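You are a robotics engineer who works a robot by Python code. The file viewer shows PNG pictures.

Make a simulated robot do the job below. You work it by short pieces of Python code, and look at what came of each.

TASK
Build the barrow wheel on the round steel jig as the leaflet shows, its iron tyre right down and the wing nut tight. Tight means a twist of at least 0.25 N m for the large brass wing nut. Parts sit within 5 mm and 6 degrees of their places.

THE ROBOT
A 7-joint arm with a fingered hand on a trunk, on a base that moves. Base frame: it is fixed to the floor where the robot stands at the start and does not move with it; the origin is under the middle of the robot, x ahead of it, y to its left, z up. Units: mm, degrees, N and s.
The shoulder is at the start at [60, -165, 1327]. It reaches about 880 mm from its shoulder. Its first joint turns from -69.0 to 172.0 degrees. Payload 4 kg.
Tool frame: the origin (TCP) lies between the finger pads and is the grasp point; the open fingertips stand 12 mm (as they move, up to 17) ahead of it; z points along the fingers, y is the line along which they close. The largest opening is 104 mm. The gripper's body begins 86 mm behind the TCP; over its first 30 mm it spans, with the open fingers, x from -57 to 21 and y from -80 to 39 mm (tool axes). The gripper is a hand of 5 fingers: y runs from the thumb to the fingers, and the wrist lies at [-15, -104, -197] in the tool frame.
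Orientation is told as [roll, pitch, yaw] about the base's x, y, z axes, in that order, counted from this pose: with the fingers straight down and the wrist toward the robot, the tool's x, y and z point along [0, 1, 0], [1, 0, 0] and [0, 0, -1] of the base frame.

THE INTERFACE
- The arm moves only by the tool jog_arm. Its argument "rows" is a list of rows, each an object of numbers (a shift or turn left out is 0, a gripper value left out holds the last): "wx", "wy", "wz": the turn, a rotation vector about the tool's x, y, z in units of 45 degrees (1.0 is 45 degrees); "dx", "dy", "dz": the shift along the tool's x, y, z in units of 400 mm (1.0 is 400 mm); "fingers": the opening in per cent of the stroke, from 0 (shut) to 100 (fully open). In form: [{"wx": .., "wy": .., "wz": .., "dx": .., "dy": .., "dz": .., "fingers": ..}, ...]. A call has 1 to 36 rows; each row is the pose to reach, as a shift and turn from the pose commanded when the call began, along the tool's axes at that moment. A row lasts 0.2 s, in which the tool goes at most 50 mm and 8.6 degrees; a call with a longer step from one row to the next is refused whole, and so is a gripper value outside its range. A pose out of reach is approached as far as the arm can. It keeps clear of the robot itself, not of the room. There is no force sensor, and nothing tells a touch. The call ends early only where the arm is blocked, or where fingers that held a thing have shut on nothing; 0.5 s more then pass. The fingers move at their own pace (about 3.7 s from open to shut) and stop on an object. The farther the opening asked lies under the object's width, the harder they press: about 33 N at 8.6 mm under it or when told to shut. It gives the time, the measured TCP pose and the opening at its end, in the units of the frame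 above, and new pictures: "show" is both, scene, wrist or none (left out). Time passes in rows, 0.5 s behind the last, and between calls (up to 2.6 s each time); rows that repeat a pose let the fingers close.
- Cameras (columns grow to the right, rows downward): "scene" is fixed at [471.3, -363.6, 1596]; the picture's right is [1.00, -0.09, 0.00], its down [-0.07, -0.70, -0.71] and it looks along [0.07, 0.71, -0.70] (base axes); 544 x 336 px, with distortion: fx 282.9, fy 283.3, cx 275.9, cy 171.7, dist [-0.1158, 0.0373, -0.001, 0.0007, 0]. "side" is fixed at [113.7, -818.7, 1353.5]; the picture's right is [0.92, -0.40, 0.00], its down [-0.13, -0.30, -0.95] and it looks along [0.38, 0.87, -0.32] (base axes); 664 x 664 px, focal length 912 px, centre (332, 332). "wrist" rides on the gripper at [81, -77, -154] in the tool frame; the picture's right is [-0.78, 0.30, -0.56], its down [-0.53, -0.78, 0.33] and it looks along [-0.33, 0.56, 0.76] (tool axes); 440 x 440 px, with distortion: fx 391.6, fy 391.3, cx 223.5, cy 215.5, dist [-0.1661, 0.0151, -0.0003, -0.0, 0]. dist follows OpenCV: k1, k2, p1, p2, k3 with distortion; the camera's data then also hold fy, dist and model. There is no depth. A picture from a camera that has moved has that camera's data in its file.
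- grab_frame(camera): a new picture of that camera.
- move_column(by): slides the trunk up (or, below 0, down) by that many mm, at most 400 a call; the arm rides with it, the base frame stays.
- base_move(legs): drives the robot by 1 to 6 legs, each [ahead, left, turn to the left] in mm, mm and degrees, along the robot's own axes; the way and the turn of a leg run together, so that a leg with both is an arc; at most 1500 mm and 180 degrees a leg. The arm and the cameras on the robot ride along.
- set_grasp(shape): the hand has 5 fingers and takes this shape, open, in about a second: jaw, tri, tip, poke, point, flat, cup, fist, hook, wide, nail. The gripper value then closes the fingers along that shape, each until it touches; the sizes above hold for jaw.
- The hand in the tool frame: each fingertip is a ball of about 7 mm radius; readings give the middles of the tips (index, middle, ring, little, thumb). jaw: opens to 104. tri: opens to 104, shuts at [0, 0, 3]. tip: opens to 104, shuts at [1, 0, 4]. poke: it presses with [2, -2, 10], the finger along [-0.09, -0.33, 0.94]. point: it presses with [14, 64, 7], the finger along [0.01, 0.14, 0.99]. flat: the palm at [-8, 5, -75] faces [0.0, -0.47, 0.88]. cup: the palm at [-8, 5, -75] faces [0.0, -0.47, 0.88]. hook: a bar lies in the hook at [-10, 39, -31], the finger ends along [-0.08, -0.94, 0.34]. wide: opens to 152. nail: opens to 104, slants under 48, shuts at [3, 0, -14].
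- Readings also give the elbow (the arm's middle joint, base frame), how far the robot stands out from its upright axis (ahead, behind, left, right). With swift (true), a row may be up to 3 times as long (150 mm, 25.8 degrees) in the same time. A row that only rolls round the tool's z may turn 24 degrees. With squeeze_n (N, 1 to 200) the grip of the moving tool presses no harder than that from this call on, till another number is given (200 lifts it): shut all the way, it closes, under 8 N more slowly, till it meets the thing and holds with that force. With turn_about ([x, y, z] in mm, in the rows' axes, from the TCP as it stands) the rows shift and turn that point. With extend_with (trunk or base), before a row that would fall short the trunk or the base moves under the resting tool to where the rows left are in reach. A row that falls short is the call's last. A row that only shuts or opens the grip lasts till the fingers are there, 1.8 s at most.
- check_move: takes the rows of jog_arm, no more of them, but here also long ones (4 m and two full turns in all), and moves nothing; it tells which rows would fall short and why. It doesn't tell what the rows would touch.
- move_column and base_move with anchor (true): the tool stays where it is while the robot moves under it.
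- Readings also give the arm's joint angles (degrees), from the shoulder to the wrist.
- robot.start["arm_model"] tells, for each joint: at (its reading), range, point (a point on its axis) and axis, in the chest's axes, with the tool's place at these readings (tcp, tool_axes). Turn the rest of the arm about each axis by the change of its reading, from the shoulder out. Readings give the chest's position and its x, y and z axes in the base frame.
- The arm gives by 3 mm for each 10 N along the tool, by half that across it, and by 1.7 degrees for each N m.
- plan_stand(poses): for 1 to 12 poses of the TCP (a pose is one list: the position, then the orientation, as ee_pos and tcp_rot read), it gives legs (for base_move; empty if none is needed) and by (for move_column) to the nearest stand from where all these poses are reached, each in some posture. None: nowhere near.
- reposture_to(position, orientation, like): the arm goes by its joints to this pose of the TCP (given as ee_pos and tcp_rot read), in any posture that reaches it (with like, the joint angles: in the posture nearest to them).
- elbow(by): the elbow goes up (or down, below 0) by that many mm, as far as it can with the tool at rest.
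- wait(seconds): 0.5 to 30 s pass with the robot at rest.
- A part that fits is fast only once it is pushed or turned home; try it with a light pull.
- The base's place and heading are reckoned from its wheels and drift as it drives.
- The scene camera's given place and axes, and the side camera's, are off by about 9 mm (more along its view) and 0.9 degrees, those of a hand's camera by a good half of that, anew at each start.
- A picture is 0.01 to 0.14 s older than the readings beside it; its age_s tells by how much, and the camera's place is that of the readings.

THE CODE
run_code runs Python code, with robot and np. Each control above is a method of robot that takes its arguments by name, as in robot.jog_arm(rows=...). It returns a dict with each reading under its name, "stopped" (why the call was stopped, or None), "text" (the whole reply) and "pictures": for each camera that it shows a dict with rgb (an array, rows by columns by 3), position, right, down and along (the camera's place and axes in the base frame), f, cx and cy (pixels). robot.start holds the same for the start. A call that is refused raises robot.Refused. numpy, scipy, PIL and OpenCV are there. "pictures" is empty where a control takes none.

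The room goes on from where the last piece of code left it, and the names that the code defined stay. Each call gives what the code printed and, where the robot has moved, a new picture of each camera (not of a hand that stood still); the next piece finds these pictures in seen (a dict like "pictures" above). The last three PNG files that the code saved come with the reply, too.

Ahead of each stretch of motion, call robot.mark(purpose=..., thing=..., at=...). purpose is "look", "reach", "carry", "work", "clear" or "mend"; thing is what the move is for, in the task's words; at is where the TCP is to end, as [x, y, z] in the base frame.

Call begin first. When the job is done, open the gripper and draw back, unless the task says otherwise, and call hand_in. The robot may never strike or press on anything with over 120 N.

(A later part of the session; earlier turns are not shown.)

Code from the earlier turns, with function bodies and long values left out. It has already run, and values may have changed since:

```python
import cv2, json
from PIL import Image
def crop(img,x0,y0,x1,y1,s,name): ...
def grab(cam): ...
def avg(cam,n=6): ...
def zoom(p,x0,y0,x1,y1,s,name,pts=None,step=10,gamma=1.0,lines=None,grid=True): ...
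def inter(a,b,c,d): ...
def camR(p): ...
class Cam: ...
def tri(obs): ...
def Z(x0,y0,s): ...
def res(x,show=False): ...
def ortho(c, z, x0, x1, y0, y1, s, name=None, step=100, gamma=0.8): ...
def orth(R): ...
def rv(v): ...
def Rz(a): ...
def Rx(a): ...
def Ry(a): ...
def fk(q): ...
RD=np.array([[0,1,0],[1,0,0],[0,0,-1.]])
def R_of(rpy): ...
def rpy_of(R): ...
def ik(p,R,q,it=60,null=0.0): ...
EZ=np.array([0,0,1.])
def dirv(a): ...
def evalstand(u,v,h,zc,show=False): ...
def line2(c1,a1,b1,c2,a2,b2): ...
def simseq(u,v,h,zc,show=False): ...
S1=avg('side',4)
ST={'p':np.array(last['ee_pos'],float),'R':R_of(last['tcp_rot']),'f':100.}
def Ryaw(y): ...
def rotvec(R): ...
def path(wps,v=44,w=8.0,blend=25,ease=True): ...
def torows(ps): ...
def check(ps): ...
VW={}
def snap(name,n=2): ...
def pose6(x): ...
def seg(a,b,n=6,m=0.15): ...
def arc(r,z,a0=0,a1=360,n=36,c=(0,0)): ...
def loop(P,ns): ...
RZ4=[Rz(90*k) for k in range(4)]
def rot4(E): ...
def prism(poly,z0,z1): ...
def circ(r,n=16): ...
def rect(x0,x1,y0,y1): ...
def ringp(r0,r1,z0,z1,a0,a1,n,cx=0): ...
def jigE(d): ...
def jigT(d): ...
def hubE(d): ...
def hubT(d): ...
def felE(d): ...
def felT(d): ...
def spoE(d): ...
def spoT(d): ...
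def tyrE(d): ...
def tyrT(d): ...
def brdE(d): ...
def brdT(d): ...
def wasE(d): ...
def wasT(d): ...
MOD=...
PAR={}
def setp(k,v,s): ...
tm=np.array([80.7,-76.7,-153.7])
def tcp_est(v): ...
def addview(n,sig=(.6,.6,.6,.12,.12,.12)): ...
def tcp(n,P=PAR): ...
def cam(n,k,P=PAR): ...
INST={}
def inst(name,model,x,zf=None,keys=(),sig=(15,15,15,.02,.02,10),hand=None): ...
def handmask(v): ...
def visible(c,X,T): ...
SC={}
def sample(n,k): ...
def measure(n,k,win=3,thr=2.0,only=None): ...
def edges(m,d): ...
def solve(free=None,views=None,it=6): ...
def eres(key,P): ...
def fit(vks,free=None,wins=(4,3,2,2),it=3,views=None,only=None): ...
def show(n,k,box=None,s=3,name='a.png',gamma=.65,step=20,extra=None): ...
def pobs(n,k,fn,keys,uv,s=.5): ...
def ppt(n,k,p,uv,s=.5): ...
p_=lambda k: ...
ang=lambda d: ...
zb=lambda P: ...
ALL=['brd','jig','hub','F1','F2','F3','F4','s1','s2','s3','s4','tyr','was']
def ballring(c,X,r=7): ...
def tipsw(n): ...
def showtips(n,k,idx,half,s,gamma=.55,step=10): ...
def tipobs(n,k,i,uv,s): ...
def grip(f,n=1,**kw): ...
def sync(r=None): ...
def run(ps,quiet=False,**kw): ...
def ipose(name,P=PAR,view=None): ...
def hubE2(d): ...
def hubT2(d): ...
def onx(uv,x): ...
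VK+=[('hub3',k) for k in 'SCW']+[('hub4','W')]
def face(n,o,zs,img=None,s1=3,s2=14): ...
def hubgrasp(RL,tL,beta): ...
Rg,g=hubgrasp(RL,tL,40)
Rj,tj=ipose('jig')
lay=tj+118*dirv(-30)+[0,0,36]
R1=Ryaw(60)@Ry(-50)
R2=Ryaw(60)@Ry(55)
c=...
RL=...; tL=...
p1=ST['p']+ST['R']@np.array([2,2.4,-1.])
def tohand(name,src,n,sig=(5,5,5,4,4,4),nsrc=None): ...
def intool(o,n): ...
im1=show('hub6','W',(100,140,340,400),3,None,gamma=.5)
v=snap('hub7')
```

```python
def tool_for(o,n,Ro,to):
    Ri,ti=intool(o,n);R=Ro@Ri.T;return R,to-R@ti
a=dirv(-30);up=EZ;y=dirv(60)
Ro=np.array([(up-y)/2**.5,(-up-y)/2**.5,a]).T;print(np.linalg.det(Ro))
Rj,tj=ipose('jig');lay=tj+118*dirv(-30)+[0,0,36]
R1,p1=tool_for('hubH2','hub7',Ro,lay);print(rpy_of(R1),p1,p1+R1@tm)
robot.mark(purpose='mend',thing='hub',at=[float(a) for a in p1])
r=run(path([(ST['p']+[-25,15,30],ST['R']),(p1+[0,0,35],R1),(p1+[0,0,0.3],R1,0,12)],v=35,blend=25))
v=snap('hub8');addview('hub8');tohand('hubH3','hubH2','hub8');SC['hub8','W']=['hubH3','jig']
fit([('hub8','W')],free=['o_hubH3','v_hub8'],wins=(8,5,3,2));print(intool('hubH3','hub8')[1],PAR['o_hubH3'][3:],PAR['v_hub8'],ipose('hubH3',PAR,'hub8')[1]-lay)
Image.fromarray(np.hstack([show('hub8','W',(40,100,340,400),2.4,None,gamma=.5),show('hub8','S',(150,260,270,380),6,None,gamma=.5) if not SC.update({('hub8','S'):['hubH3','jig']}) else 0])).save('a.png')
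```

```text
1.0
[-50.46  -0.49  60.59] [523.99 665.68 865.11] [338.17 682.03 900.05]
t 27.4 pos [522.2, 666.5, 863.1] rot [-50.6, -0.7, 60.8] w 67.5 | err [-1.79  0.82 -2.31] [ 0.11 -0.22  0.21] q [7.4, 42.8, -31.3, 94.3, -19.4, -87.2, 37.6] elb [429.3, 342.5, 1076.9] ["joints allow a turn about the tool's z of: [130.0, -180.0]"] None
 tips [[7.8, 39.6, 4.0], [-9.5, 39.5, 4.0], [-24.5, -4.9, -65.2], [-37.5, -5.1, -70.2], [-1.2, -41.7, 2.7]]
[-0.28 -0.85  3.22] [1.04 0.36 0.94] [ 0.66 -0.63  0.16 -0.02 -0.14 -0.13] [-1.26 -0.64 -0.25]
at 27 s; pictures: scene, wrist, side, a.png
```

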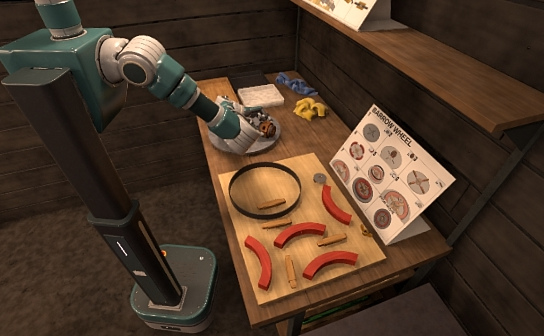

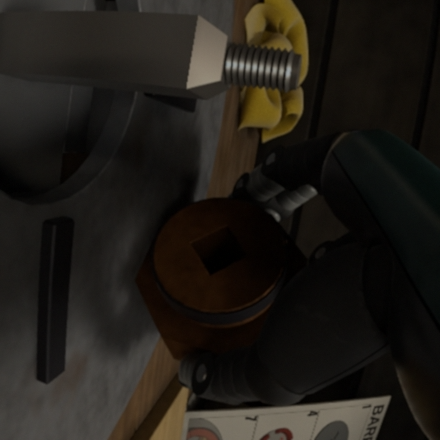

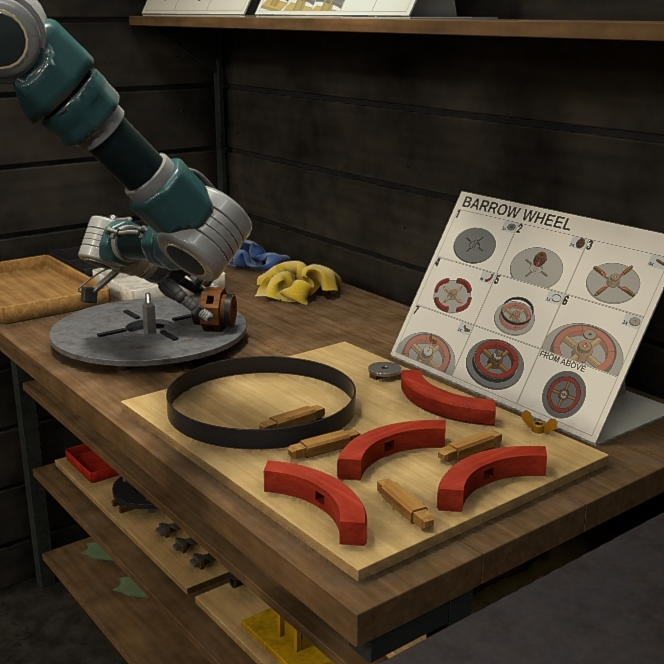

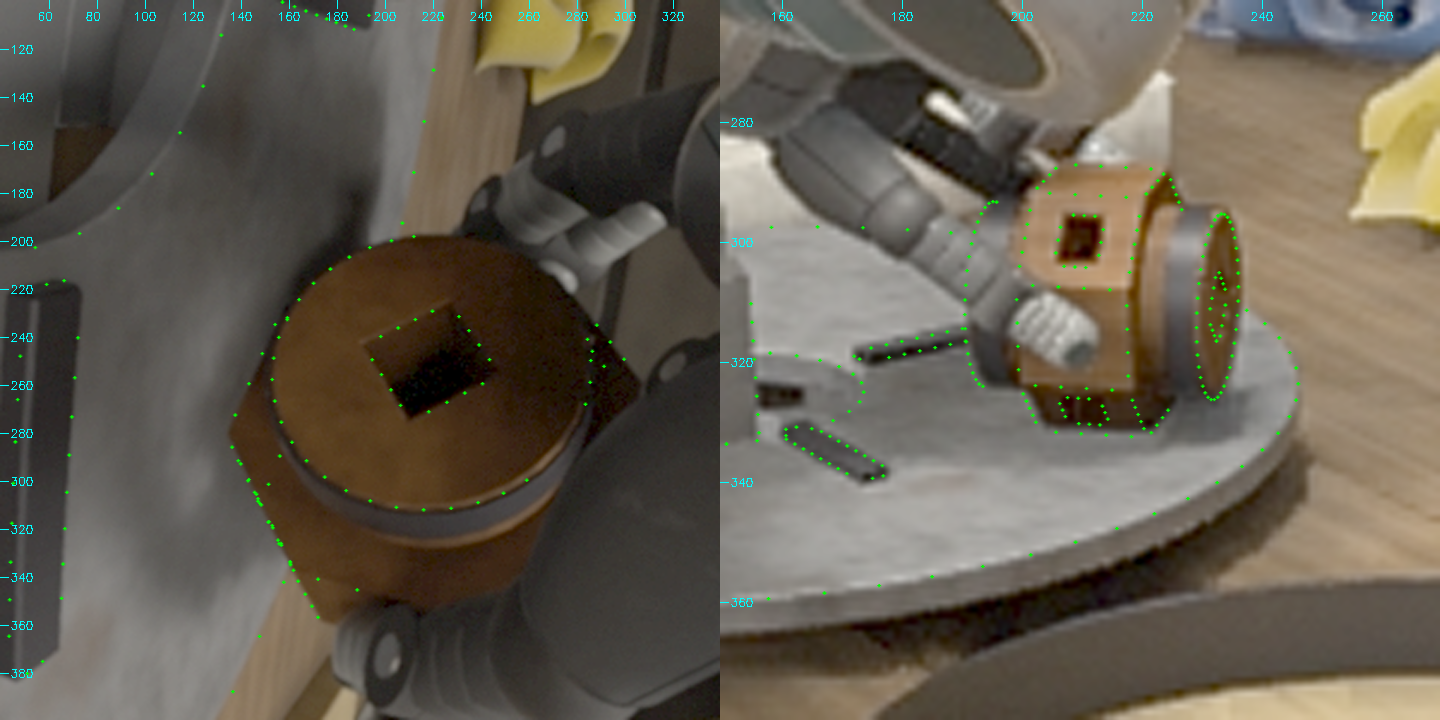

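```python
Rh,th_=ipose('hubH3',PAR,'hub8');th_[2]=lay[2]
R2=Ryaw(60.5)@Ry(60);g2=th_-3.5*R2[:,2]+3.5*dirv(-30)
robot.mark(purpose='mend',thing='hub',at=[float(a) for a in g2])
ps=[(ST['p'],ST['R'],88)]+path([(th_-16*(Ryaw(60)@Ry(-30))[:,2],Ryaw(60)@Ry(-30),88),(th_-18*(Ryaw(60)@Ry(35))[:,2],Ryaw(60)@Ry(35)),(g2,R2)],blend=30)
r=run(ps)
v=snap('hub9');addview('hub9')
inst('hubL2','hub',[*th_,0,0,0],sig=(5,5,.3,2,2,5));INST['hubL2']['R0']=Ro
SC['hub9','W']=['hubL2','jig'];SC['hub9','S']=['hubL2','jig']
sd=fit([('hub9','W')],free=['o_hubL2','v_hub9'],wins=(8,5,3,2));print(PAR['o_hubL2'],intool('hubL2','hub9'),R2.T@(th_-g2),PAR['v_hub9'])
show('hub9','W',None,2.4,'a.png',gamma=.5);
```

```text
t 32.2 pos [530.9, 659.6, 863.4] rot [60.0, -0.1, 60.5] w 91.1 | err [ 0.49 -0.43 -0.37] [ 0.09 -0.05 -0.  ] q [-9.9, 42.2, 15.2, 59.6, 122.7, -55.2, -29.7] elb [427.2, 266.5, 1079.4] ["joints allow a turn about the tool's z of: [140.0, -30.0]"] None
 tips [[7.6, 52.9, 3.7], [-9.5, 53.3, 4.0], [-25.2, -7.4, -55.7], [-36.7, -8.1, -61.5], [-0.4, -53.7, 3.7]]
[525.75 663.9  862.46   0.58   0.62   0.32] (array([[ 0.61, -0.61, -0.51],
       [-0.71, -0.71, -0.  ],
       [-0.36,  0.36, -0.86]]), array([2.77, 1.53, 5.57])) [1.75 0.03 6.53] [-0.18  1.   -0.04  0.03  0.06 -0.02]
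at 32 s; pictures: scene, wrist, side, a.png
```

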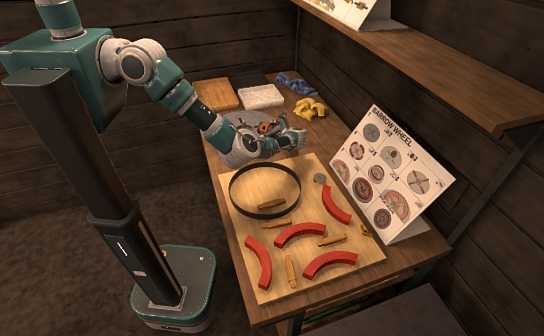

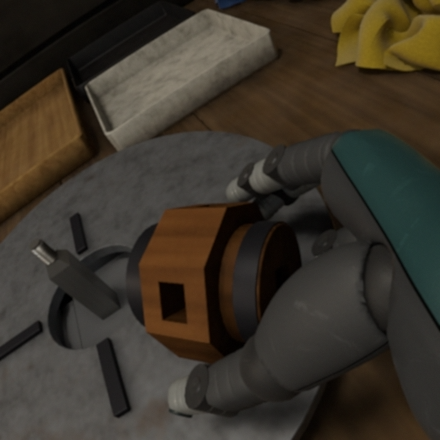

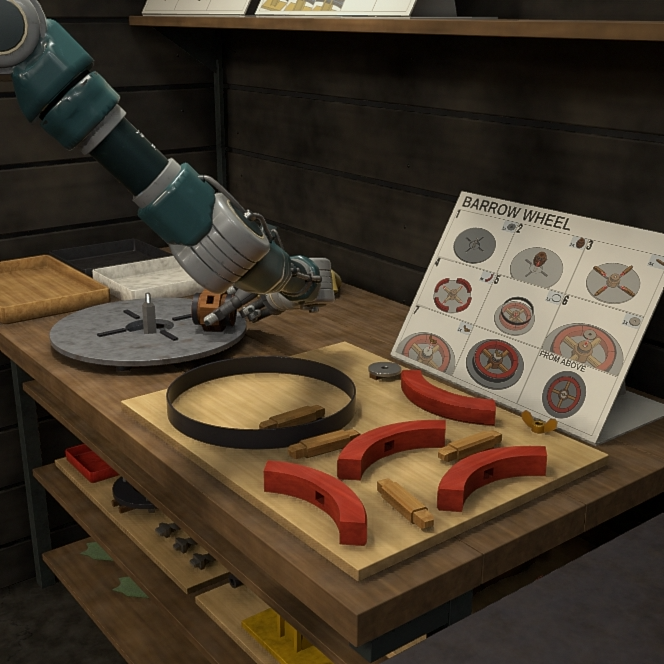

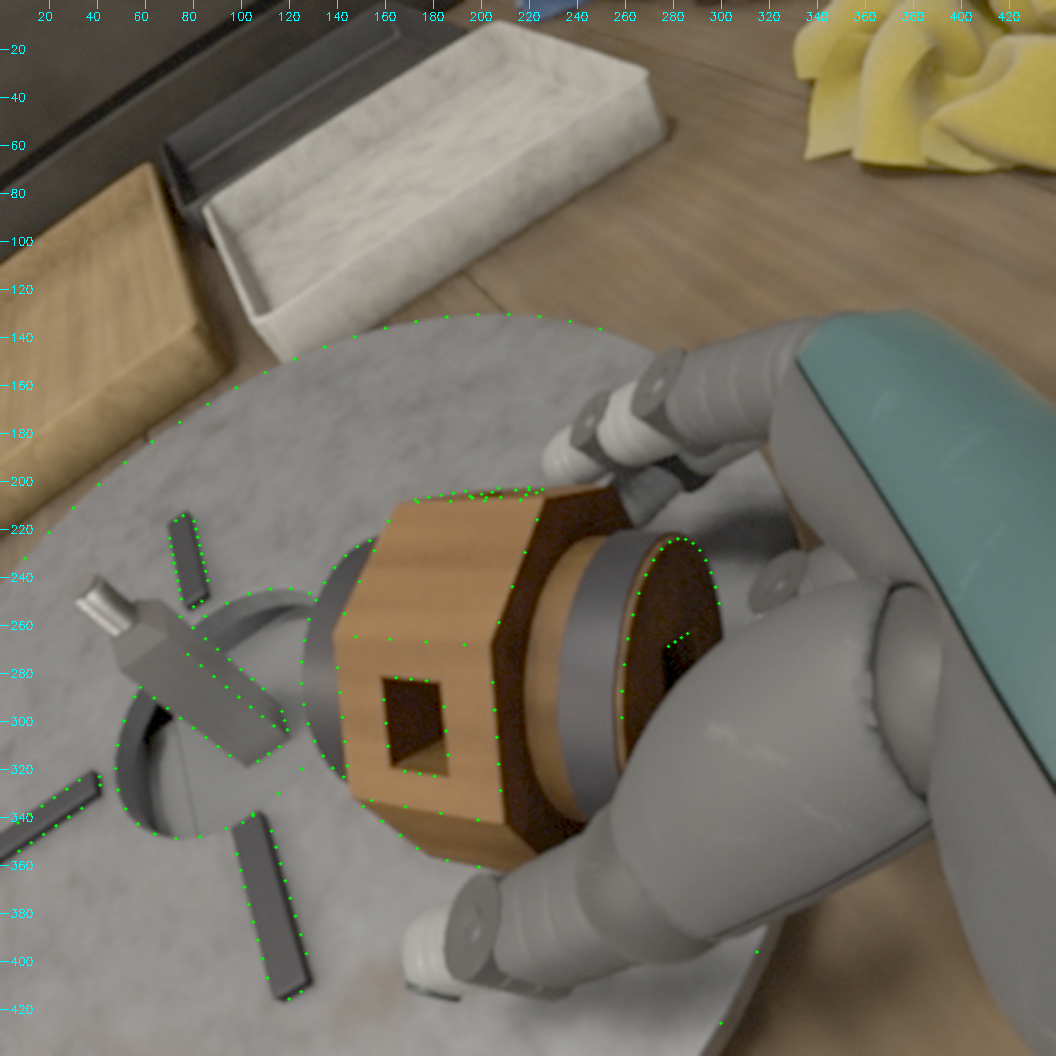

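```python
def jigE2(d):
    R,Rr,r0,r1,w,h,pw,pz,dz=d
    E=np.vstack([loop([[r0,w,z],[r1,w,z],[r1,-w,z],[r0,-w,z]],[8,2]) for z in (0,h)]+[seg([pw,pw,-dz],[pw,pw,pz],8),seg([pw,-pw,-dz],[pw,pw,-dz],3,.25),seg([pw,-pw,pz],[pw,pw,pz],3,.25)])
    return np.vstack([arc(R,0,n=72),arc(Rr,0,n=30),rot4(E)])
def jigT2(d):
    R,Rr,r0,r1,w,h,pw,pz,dz=d;T=prism(rect(r0,r1,-w,w),0,h);return np.vstack([jigT(d)]+[T@Q.T for Q in RZ4])
MOD['jig']=(jigE2,jigT2);PAR['jig'][4:6]=[4.5,4.5];PAR['jig'][7]=36
VK+=[('hub8','W'),('hub9','W')]
sd=fit(VK,wins=(4,3,2,2),it=2)
for k in ['jig','hub','M','o_jig','o_brd','v_hub8','v_hub9']: print(k,PAR[k],sd[k])
Ri,ti=intool('hubL2','hub9');print(ti)
p1=ST['p']+ST['R']@(ti-[1.75,0,6.5])
r=run([(p1,ST['R'],75),(p1,ST['R'],0)],squeeze_n=15)
v=snap('hub10');addview('hub10');tohand('hubH4','hubL2','hub10');SC['hub10','W']=['hubH4','jig']
fit([('hub10','W')],free=['o_hubH4','v_hub10'],wins=(8,5,3,2));print(intool('hubH4','hub10')[1],PAR['o_hubH4'][3:])
Rj,tj=ipose('jig');Ro2=rv(-90*dirv(60))@Ro;Ro2=Rz(PAR['o_jig'][5]-15)@Ro2;print(Ro2.T)
R3,p3=tool_for('hubH4','hub10',Ro2,tj+[0,0,61+34+8]);print(rpy_of(R3),p3)
if r['gripper_width']>60:
    robot.mark(purpose='carry',thing='hub',at=[float(a) for a in p3-[0,0,89]])
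    r=run(path([(ST['p']+[0,0,15],ST['R'],0,12),(ST['p']+[0,0,40],ST['R']),(p3+[15,-9,15],R3),(p3,R3)],v=35,blend=25))
    v=snap('hub11');addview('hub11');tohand('hubH5','hubH4','hub11');SC['hub11','W']=SC['hub11','S']=['hubH5','jig']
    fit([('hub11','W')],free=['o_hubH5','v_hub11'],wins=(8,5,3,2));R,t=ipose('hubH5',PAR,'hub11');print(intool('hubH5','hub11')[1],PAR['o_hubH5'][3:],'off',t-tj,rotvec(R@Ro2.T),PAR['v_hub11'])
    Image.fromarray(np.hstack([show('hub11','W',None,1.7,None,gamma=.5),show('hub11','S',(90,225,215,350),6,None,gamma=.5)[:748]])).save('a.png')
```

```text
jig [169.34  41.74  46.58  96.49   4.33   4.5    8.25  37.45  19.57] [0.31 0.12 0.14 0.22 0.05 0.08 0.04 0.16 0.3 ]
hub [33.61 26.81 15.88 35.81 13.23  8.48  8.2   6.12] [0.08 0.07 0.07 0.08 2.98 0.04 0.08 0.11]
M [-2.93  1.76  5.04 -0.49  0.45  0.11] [0.41 0.49 0.48 0.07 0.06 0.06]
o_jig [423.99 723.15 825.75   0.01  -0.    15.04] [0.56 0.67 0.34 0.02 0.02 0.08]
o_brd [466.36 -82.01 814.93  -0.02   0.02  15.74] [0.98 1.1  0.36 0.02 0.02 0.08]
v_hub8 [-0.01 -0.06  0.44 -0.03 -0.03  0.08] [0.38 0.36 0.33 0.08 0.08 0.09]
v_hub9 [ 0.28  0.5  -0.14  0.06  0.02 -0.  ] [0.43 0.37 0.37 0.08 0.08 0.09]
[2.64 1.72 5.75]
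t 34.0 pos [531.9, 660.9, 864.2] rot [59.9, -0.1, 60.5] w 66.5 | err [ 0.46 -0.53 -0.72] [ 0.04 -0.14 -0.  ] q [-9.6, 42.4, 15.1, 59.3, 122.5, -55.4, -29.6] elb [427.0, 270.3, 1082.3] ["joints allow a turn about the tool's z of: [140.0, -30.0]"] None
 tips [[8.5, 40.7, 4.3], [-9.3, 40.9, 3.9], [-25.3, -7.4, -61.4], [-35.7, -7.4, -66.7], [-0.3, -41.3, 2.9]]
[2.52 0.37 6.59] [-0.1   0.2  -0.09]
[[-0.97 -0.26 -0.  ]
 [ 0.26 -0.97  0.  ]
 [-0.    0.    1.  ]]
[-30.64   0.11  59.92] [422.78 723.44 935.71]
t 37.5 pos [421.9, 722.7, 935.0] rot [-30.7, -0.2, 59.8] w 66.5 | err [-0.88 -0.74 -0.71] [ 0.24 -0.21 -0.12] q [21.3, 45.3, -38.4, 107.9, 1.1, -97.6, 46.2] elb [445.4, 393.4, 1101.9] ["joints allow a turn about the tool's z of: [170.0, -230.0]"] None
 tips [[8.5, 40.7, 4.3], [-9.3, 40.9, 3.9], [-26.4, -4.2, -64.8], [-36.7, -4.6, -70.2], [1.0, -40.4, 3.1]]
[2.72 0.62 7.33] [-1.54  0.13 -0.24] off [ -0.7   -0.52 102.21] [-0.64 -1.7  -0.36] [ 0.29  0.21  0.36 -0.07 -0.12  0.05]
at 37 s; pictures: scene, wrist, side, a.png
```

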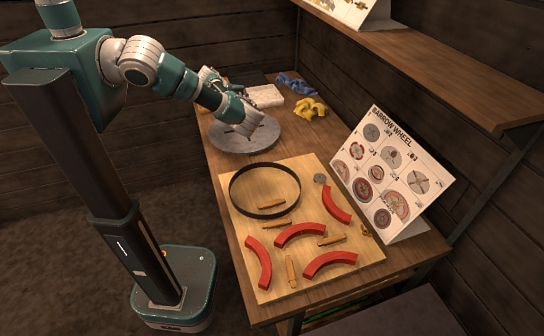

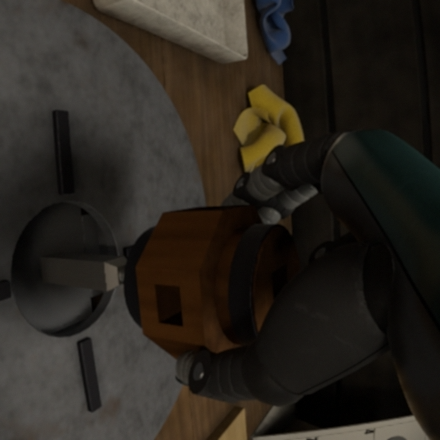

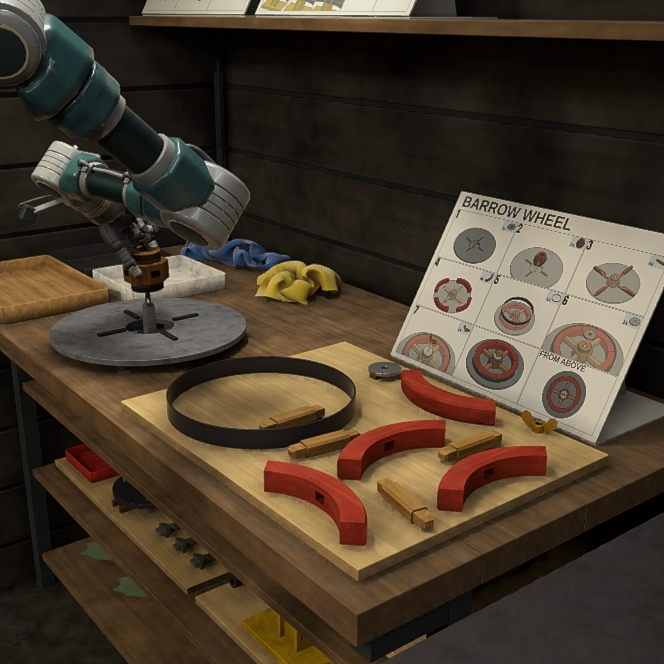

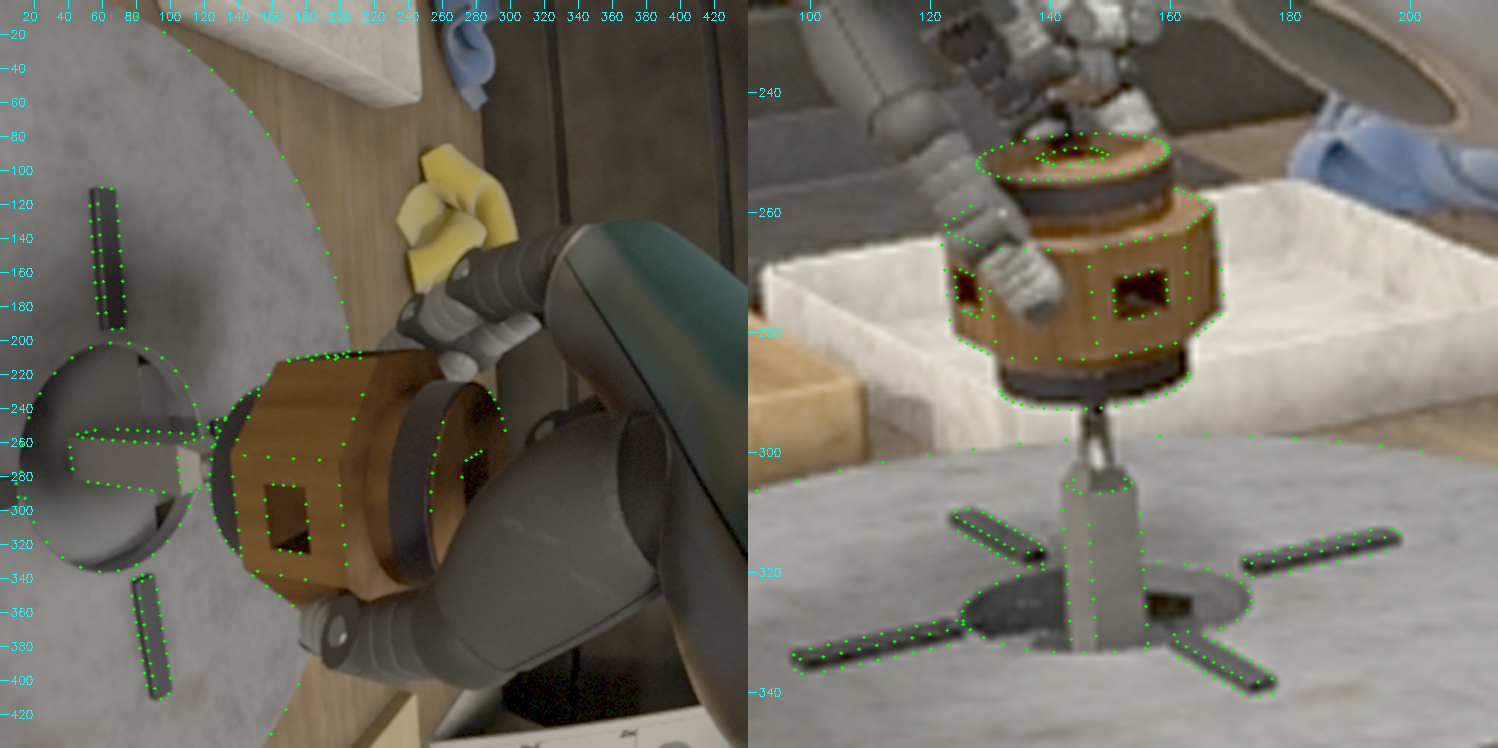

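```python
def goal(o,n,Ro,to):
    R,t=ipose(o,PAR,n);D=Ro@R.T;v=VW[n];Rt,pt=tcp(n)
    return to+D@(pt-t)+(v['cp']-pt),D@v['cR']
pa,Ra=goal('hubH5','hub11',Ro2,tj+[0,0,85]);pb,_=goal('hubH5','hub11',Ro2,tj+[0,0,60])
r=run(path([(pa,Ra,0,14),(pb,Ra,0,9)],blend=5))
def track(n,new,old,others,wins=(8,5,3,2),side=False,sig=(5,5,5,4,4,4)):
    v=snap(n);addview(n);tohand(new,old,n,sig);SC[n,'W']=SC[n,'S']=SC[n,'C']=[new]+others
    sd=fit([(n,'W')],free=['o_'+new,'v_'+n],wins=wins)
    if side: sd=fit([(n,'W'),(n,'S')],free=['o_'+new,'v_'+n],wins=(2,2))
    print('in tool',intool(new,n)[1],'turned',PAR['o_'+new][3:],'sd',sd['o_'+new],'view',PAR['v_'+n],'tcp-cmd',tcp(n)[1]-v['cp']);return ipose(new,PAR,n)
R,t=track('hub12','hubH6','hubH5',['jig']);print(t-tj,rotvec(R@Ro2.T))
if t[2]-tj[2]<62.5:
    pc=pb+[0,0,-46-1.5]
    r=run(path([(pc+[0,0,10],Ra,0,16),(pc,Ra,0,6)]))
    R,t=track('hub13','hubH7','hubH6',['jig']);print(t-tj,rotvec(R@Ro2.T))
    Image.fromarray(np.hstack([show('hub13','W',None,1.7,None,gamma=.5),show('hub13','S',(90,245,215,370),6,None,gamma=.5)[:748]])).save('a.png')
```

```text
t 38.8 pos [423.3, 722.9, 891.1] rot [-29.0, 0.3, 60.1] w 66.5 | err [-0.41 -0.97 -2.44] [ 0.02 -0.19 -0.19] q [18.3, 44.0, -38.8, 103.0, -0.3, -90.7, 48.7] elb [436.8, 386.3, 1091.5] ["joints allow a turn about the tool's z of: [160.0, -220.0]"] None
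 tips [[8.5, 40.7, 4.3], [-9.3, 40.9, 3.9], [-26.4, -4.2, -64.8], [-36.7, -4.6, -70.2], [1.0, -40.4, 3.1]]
in tool [2.85 0.63 7.32] turned [ 1.46 -0.02 -0.11] sd [0.15 0.1  0.28 0.24 0.25 0.23] view [ 0.49  0.05  0.84 -0.05 -0.1   0.02] tcp-cmd [-0.56 -1.14 -1.77]
[ 0.37 -0.45 58.24] [ 0.64  1.42 -0.15]
t 40.1 pos [422.2, 723.0, 847.8] rot [-28.9, 0.2, 60.2] w 66.5 | err [-1.51 -0.87  1.76] [ 0.16 -0.15 -0.09] q [17.1, 42.0, -41.4, 96.6, -3.1, -84.8, 52.0] elb [429.2, 385.0, 1081.6] ["joints allow a turn about the tool's z of: [150.0, -210.0]"] None
 tips [[9.0, 41.0, 4.0], [-9.3, 40.9, 3.9], [-25.4, -3.8, -64.9], [-36.7, -4.6, -70.2], [1.0, -40.4, 3.1]]
in tool [ 2.88 -0.26  6.46] turned [-2.52  1.77 -0.56] sd [0.19 0.13 0.29 0.26 0.27 0.28] view [ 0.7  -0.18 -0.11 -0.05 -0.05  0.1 ] tcp-cmd [-0.91 -1.02  1.23]
[-0.8  -0.86 14.47] [-1.59 -0.12 -1.37]
at 40 s; pictures: scene, wrist, side, a.png
```

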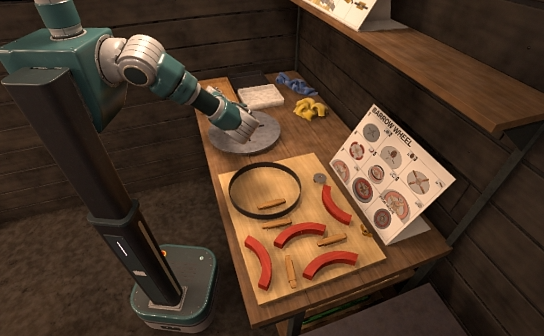

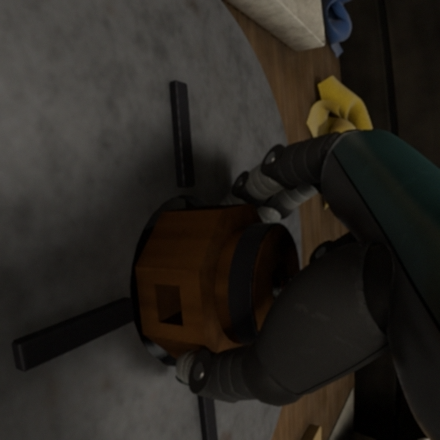

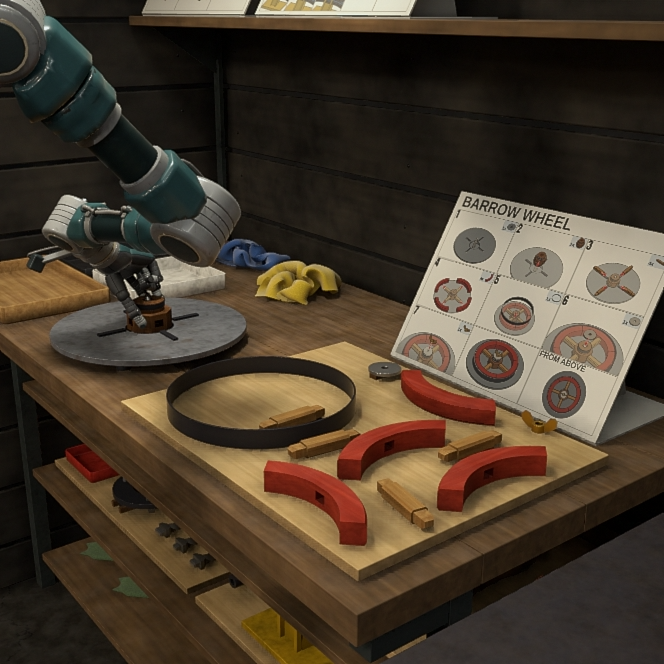

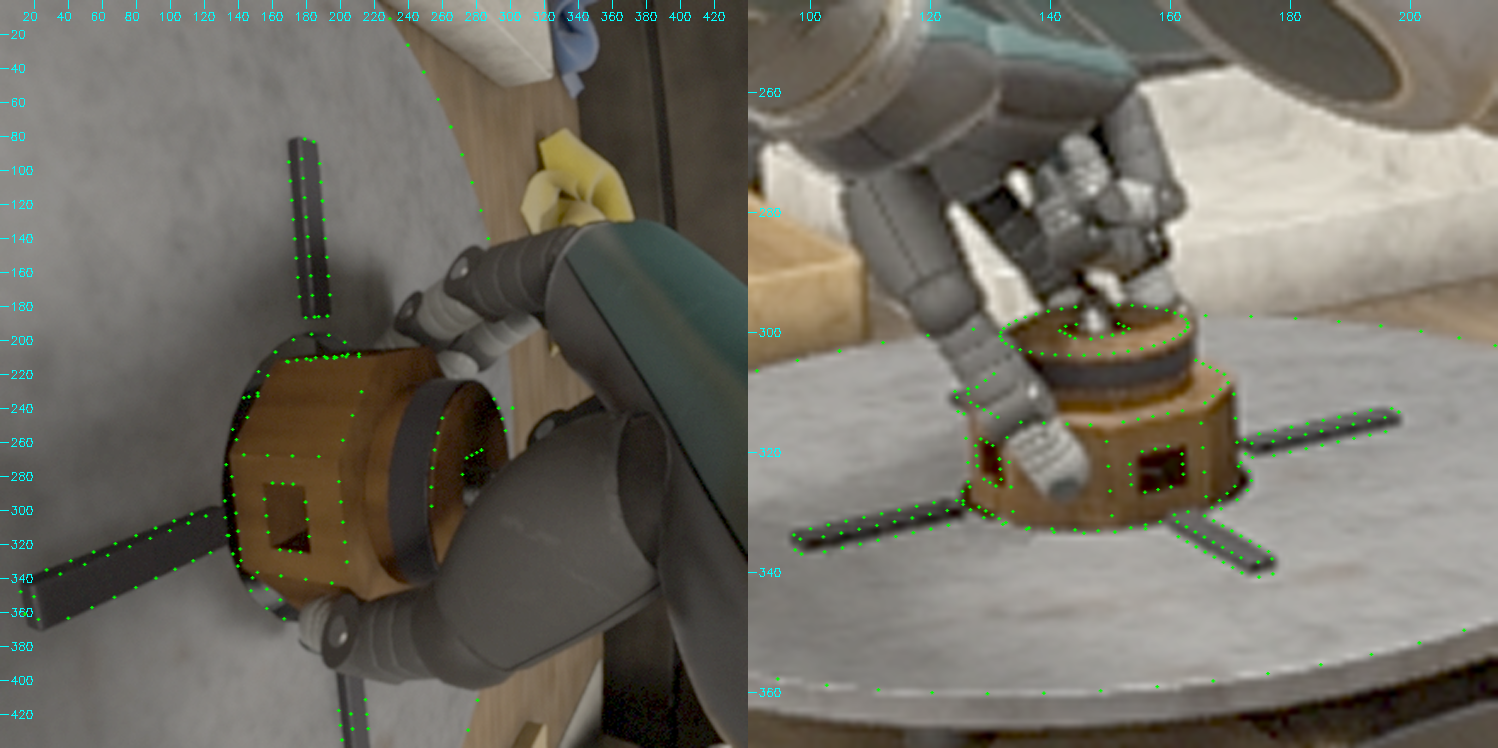

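```python
robot.mark(purpose='work',thing='hub',at=[float(a) for a in ST['p']-[0,0,3]])
r=run(path([(ST['p']+[0,0,-3],ST['R'],0,3)]))
R,t=track('hub14','hubH8','hubH7',['jig'],side=True);print(t-tj,rotvec(R@Ro2.T))
def shift(a,b,box):
    x0,y0,x1,y1=box;A=a['rgb'][y0:y1,x0:x1].astype(np.float32).mean(2);B=b['rgb'].astype(np.float32).mean(2)
    w=np.float32([[1,0,x0],[0,1,y0]]);cc,w=cv2.findTransformECC(A,B,w,cv2.MOTION_TRANSLATION,(3,100,1e-6),None,1);return w[:,2]-[x0,y0],round(cc,3)
print(shift(VW['hub13']['S'],VW['hub14']['S'],(150,315,168,329)),shift(S1,VW['hub14']['S'],(60,335,240,372)))
```

```text
t 40.6 pos [421.9, 722.5, 846.2] rot [-28.8, 0.0, 60.2] w 66.4 | err [-1.81 -1.37  3.16] [ 0.38 -0.16 -0.09] q [17.2, 41.8, -41.4, 96.1, -3.3, -84.5, 52.0] elb [425.4, 385.8, 1079.7] ["joints allow a turn about the tool's z of: [150.0, -210.0]"] None
 tips [[9.0, 41.0, 4.0], [-9.3, 40.9, 3.9], [-25.4, -3.8, -64.9], [-36.7, -4.6, -70.2], [-0.1, -40.3, 3.2]]
in tool [2.09 0.21 6.84] turned [ 0.47 -1.02  0.36] sd [0.13 0.12 0.19 0.22 0.25 0.27] view [ 0.74  0.49  0.11 -0.06 -0.06  0.12] tcp-cmd [-0.85 -0.81  3.45]
[ 0.26 -0.66 13.74] [-0.6  -0.19 -0.58]
(array([0.05, 0.37]), 0.972) (array([-0.  ,  0.31]), 0.887)
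at 41 s; pictures: scene, wrist, side
```

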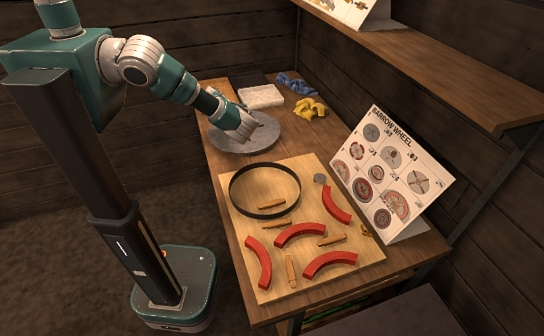

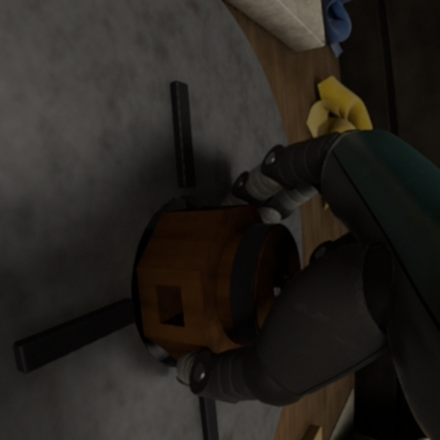

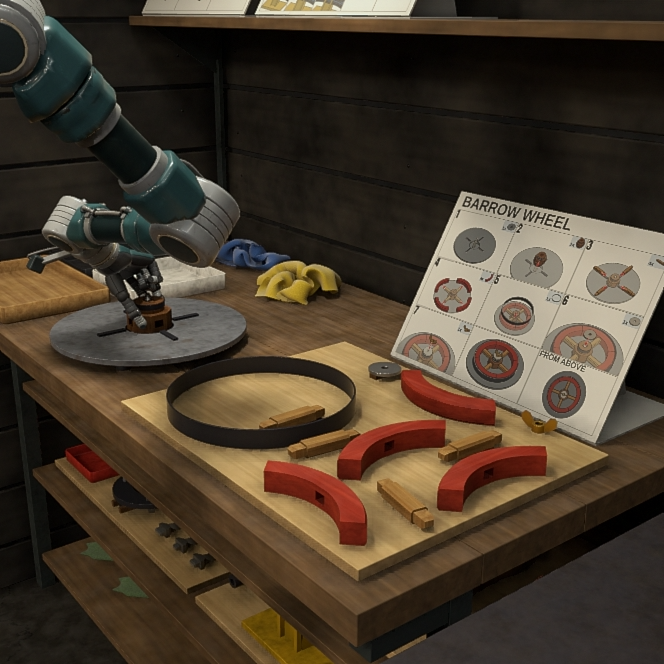

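```python
def mark(purpose,thing,at): robot.mark(purpose=purpose,thing=thing,at=[round(float(a),1) for a in at])
def spokegrasp(o,psi,off=0):
    R,t=ipose(o);a=ang(R[:,0])-90;a+=180*round((psi-a)/180);Rg=Ryaw(a);return Rg,t+[0,0,3.7]+off*Rg[:,0]
Rg,g=spokegrasp('s1',105,-4);print(rpy_of(Rg),g)
up=ST['p']+[-12,7,75]
mark('clear','hub',up)
r=run([(ST['p']+[0,0,3],ST['R'],88)])
ps=path([(up,ST['R'],88),(g+[-15,60,95],Rg,42),(g+[0,0,35],Rg,42)],blend=[25,50])
c=check(ps)
if 'every row' in c['text']:
    mark('reach','spoke',g);r=run(ps)
    inst('hubJ','hub',[0,0,14,0,0,0],sig=(.4,.4,1,.3,.3,1.5),keys=['o_jig']);INST['hubJ']['par']='jig'
    ALL=[o for o in ALL if o!='hub']+['hubJ']
    def look(n,wins=(5,3,2),glob=True):
        v=snap(n);addview(n);SC[n,'W']=SC[n,'S']=SC[n,'C']=list(ALL)
        sd=fit([(n,'W')],free=['v_'+n],wins=wins,it=2)
        if glob: VK.append((n,'W'));sd=fit([(n,'W')],wins=(3,2),it=2)
        print('view',PAR['v_'+n],'tcp-cmd',tcp(n)[1]-v['cp'],'M',PAR['M']);return sd
    look('s1a');print(PAR['spo'],PAR['tyr'],PAR['o_s1'],PAR['o_brd'])
    show('s1a','W',None,2.6,'a.png',gamma=.6);
```

```text
[  0.     0.   105.39] [528.27 268.17 827.55]
t 41.9 pos [423.6, 724.2, 846.4] rot [-29.1, 0.4, 60.1] w 90.7 | err [-0.11  0.33  0.36] [-0.12 -0.22 -0.19] q [17.4, 41.7, -41.4, 96.1, -3.1, -84.9, 51.7] elb [427.2, 386.6, 1081.5] ["joints allow a turn about the tool's z of: [150.0, -210.0]"] None
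 tips [[8.5, 52.8, 4.3], [-9.3, 52.4, 4.1], [-25.2, -6.9, -57.7], [-36.6, -8.4, -64.2], [-0.2, -54.6, 3.2]]
15 rows: every row is in reach
fingertips at the last pose, as now bent (base frame): [[506.0, 316.0, 857.0], [523.0, 321.0, 857.0], [554.0, 267.0, 919.0], [566.0, 269.0, 926.0], [543.0, 215.0, 858.0]]
t 46.6 pos [527.0, 266.0, 861.6] rot [0.0, 0.0, 105.4] w 44.0 | err [-1.27 -2.17 -0.95] [0.   0.   0.01] q [-65.4, 101.7, -54.2, 95.1, -99.8, -66.2, 171.9] elb [541.3, 330.6, 1337.0] ["joints allow a turn about the tool's z of: [0.0, -80.0]"] None
 tips [[8.8, 29.5, 4.3], [-9.0, 29.8, 3.9], [-25.8, -6.2, -55.6], [-36.8, -8.0, -61.7], [-0.2, -29.2, 3.0]]
view [-0.59  0.21 -0.06 -0.09  0.03 -0.12] tcp-cmd [-1.56 -1.95 -1.32] M [-2.82  1.49  5.   -0.48  0.47  0.05]
[52.09 32.38 11.04  8.93  2.87  8.12  5.94  5.71  5.86] [132.4  132.4   28.75] [524.69 267.05   0.     0.    -0.    15.55] [467.11 -82.54 814.91  -0.03   0.01  15.8 ]
at 47 s; pictures: scene, wrist, side, a.png
```

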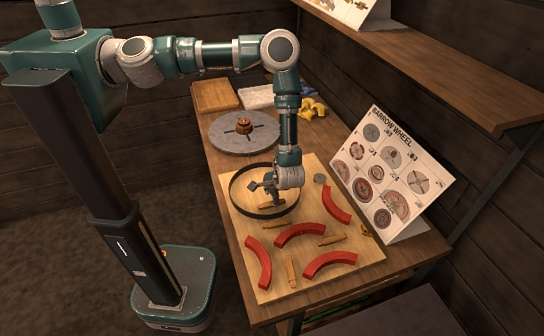

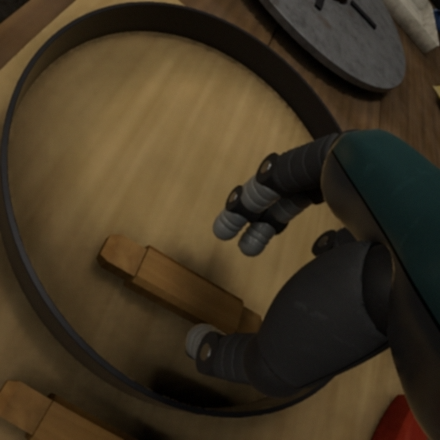

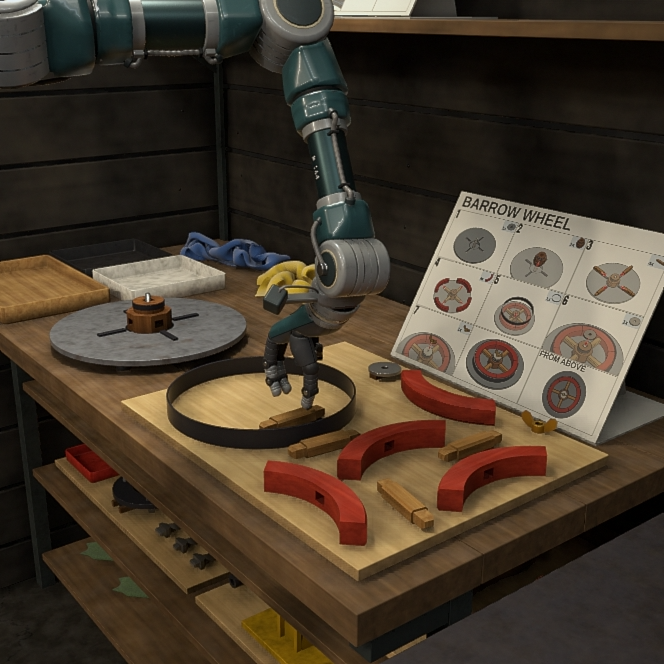

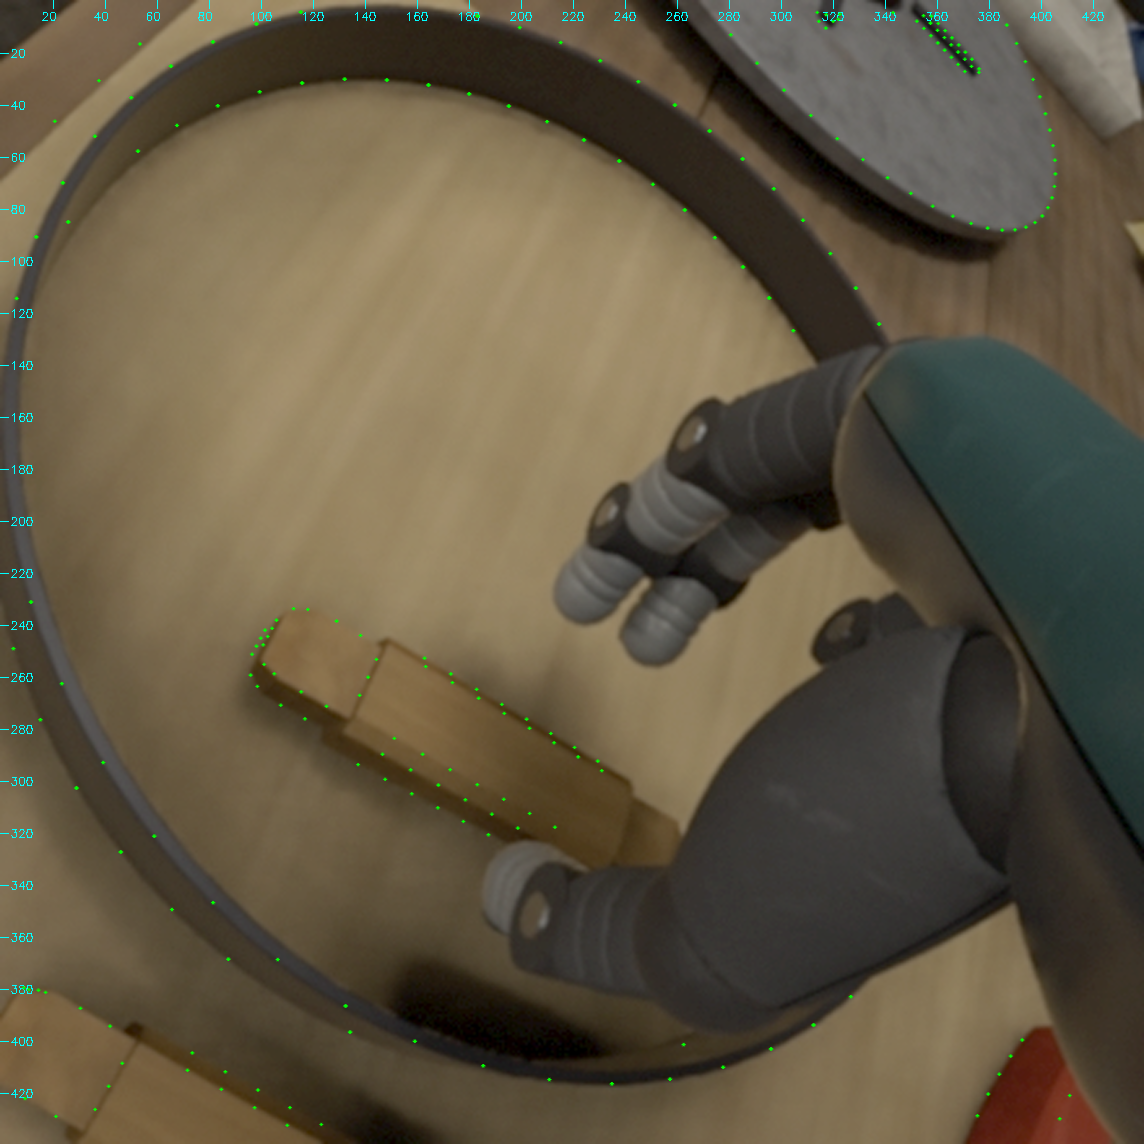

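```python
Rj,tj=ipose('jig');aj=PAR['o_jig'][5];print(tj,aj,PAR['o_hubJ'])
Rg,g=spokegrasp('s1',105,-4)
for a_ in (0,90):
    Rt=Ryaw(aj+a_+90);pt=tj+(68+4+28)*dirv(aj+a_)+[0,0,17.7]
    check(path([(g,Rg),(g+[0,0,55],Rg),(pt+[0,0,45]+30*dirv(aj+a_),Rt),(pt,Rt),(pt-32*dirv(aj+a_),Rt)],blend=[0,25,25,0]))
```

```text
[423.76 723.35 825.62] 15.065632377102148 [ 0.  0. 14.  0.  0.  0.]
17 rows: would fall short: row 4, 5, 6, 7, 8, 9, 10, 11, 12, 13, 14, 15, 16, 17 (row 4: joint 1, 7 at its end (1 is at the shoulder); short by 22.0 mm and 1.0 degrees; another posture of the arm reaches the last pose; with extend_with the robot looks for a place from which the rows are in reach)
fingertips at the last pose, as now bent (base frame): [[474.0, 766.0, 838.0], [491.0, 771.0, 838.0], [516.0, 740.0, 897.0], [528.0, 742.0, 903.0], [497.0, 712.0, 839.0]]
19 rows: would fall short: row 8, 9, 10, 11, 12, 13, 14, 15, 16, 17, 18, 19 (row 8: joint 1, 7 at its end (1 is at the shoulder); short by 44.0 mm and 6.0 degrees; another posture of the arm reaches the last pose; with extend_with the robot looks for a place from which the rows are in reach)
fingertips at the last pose, as now bent (base frame): [[381.0, 772.0, 838.0], [376.0, 790.0, 838.0], [407.0, 814.0, 897.0], [405.0, 826.0, 903.0], [435.0, 796.0, 839.0]]
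at 47 s; pictures: scene, wrist, side
```

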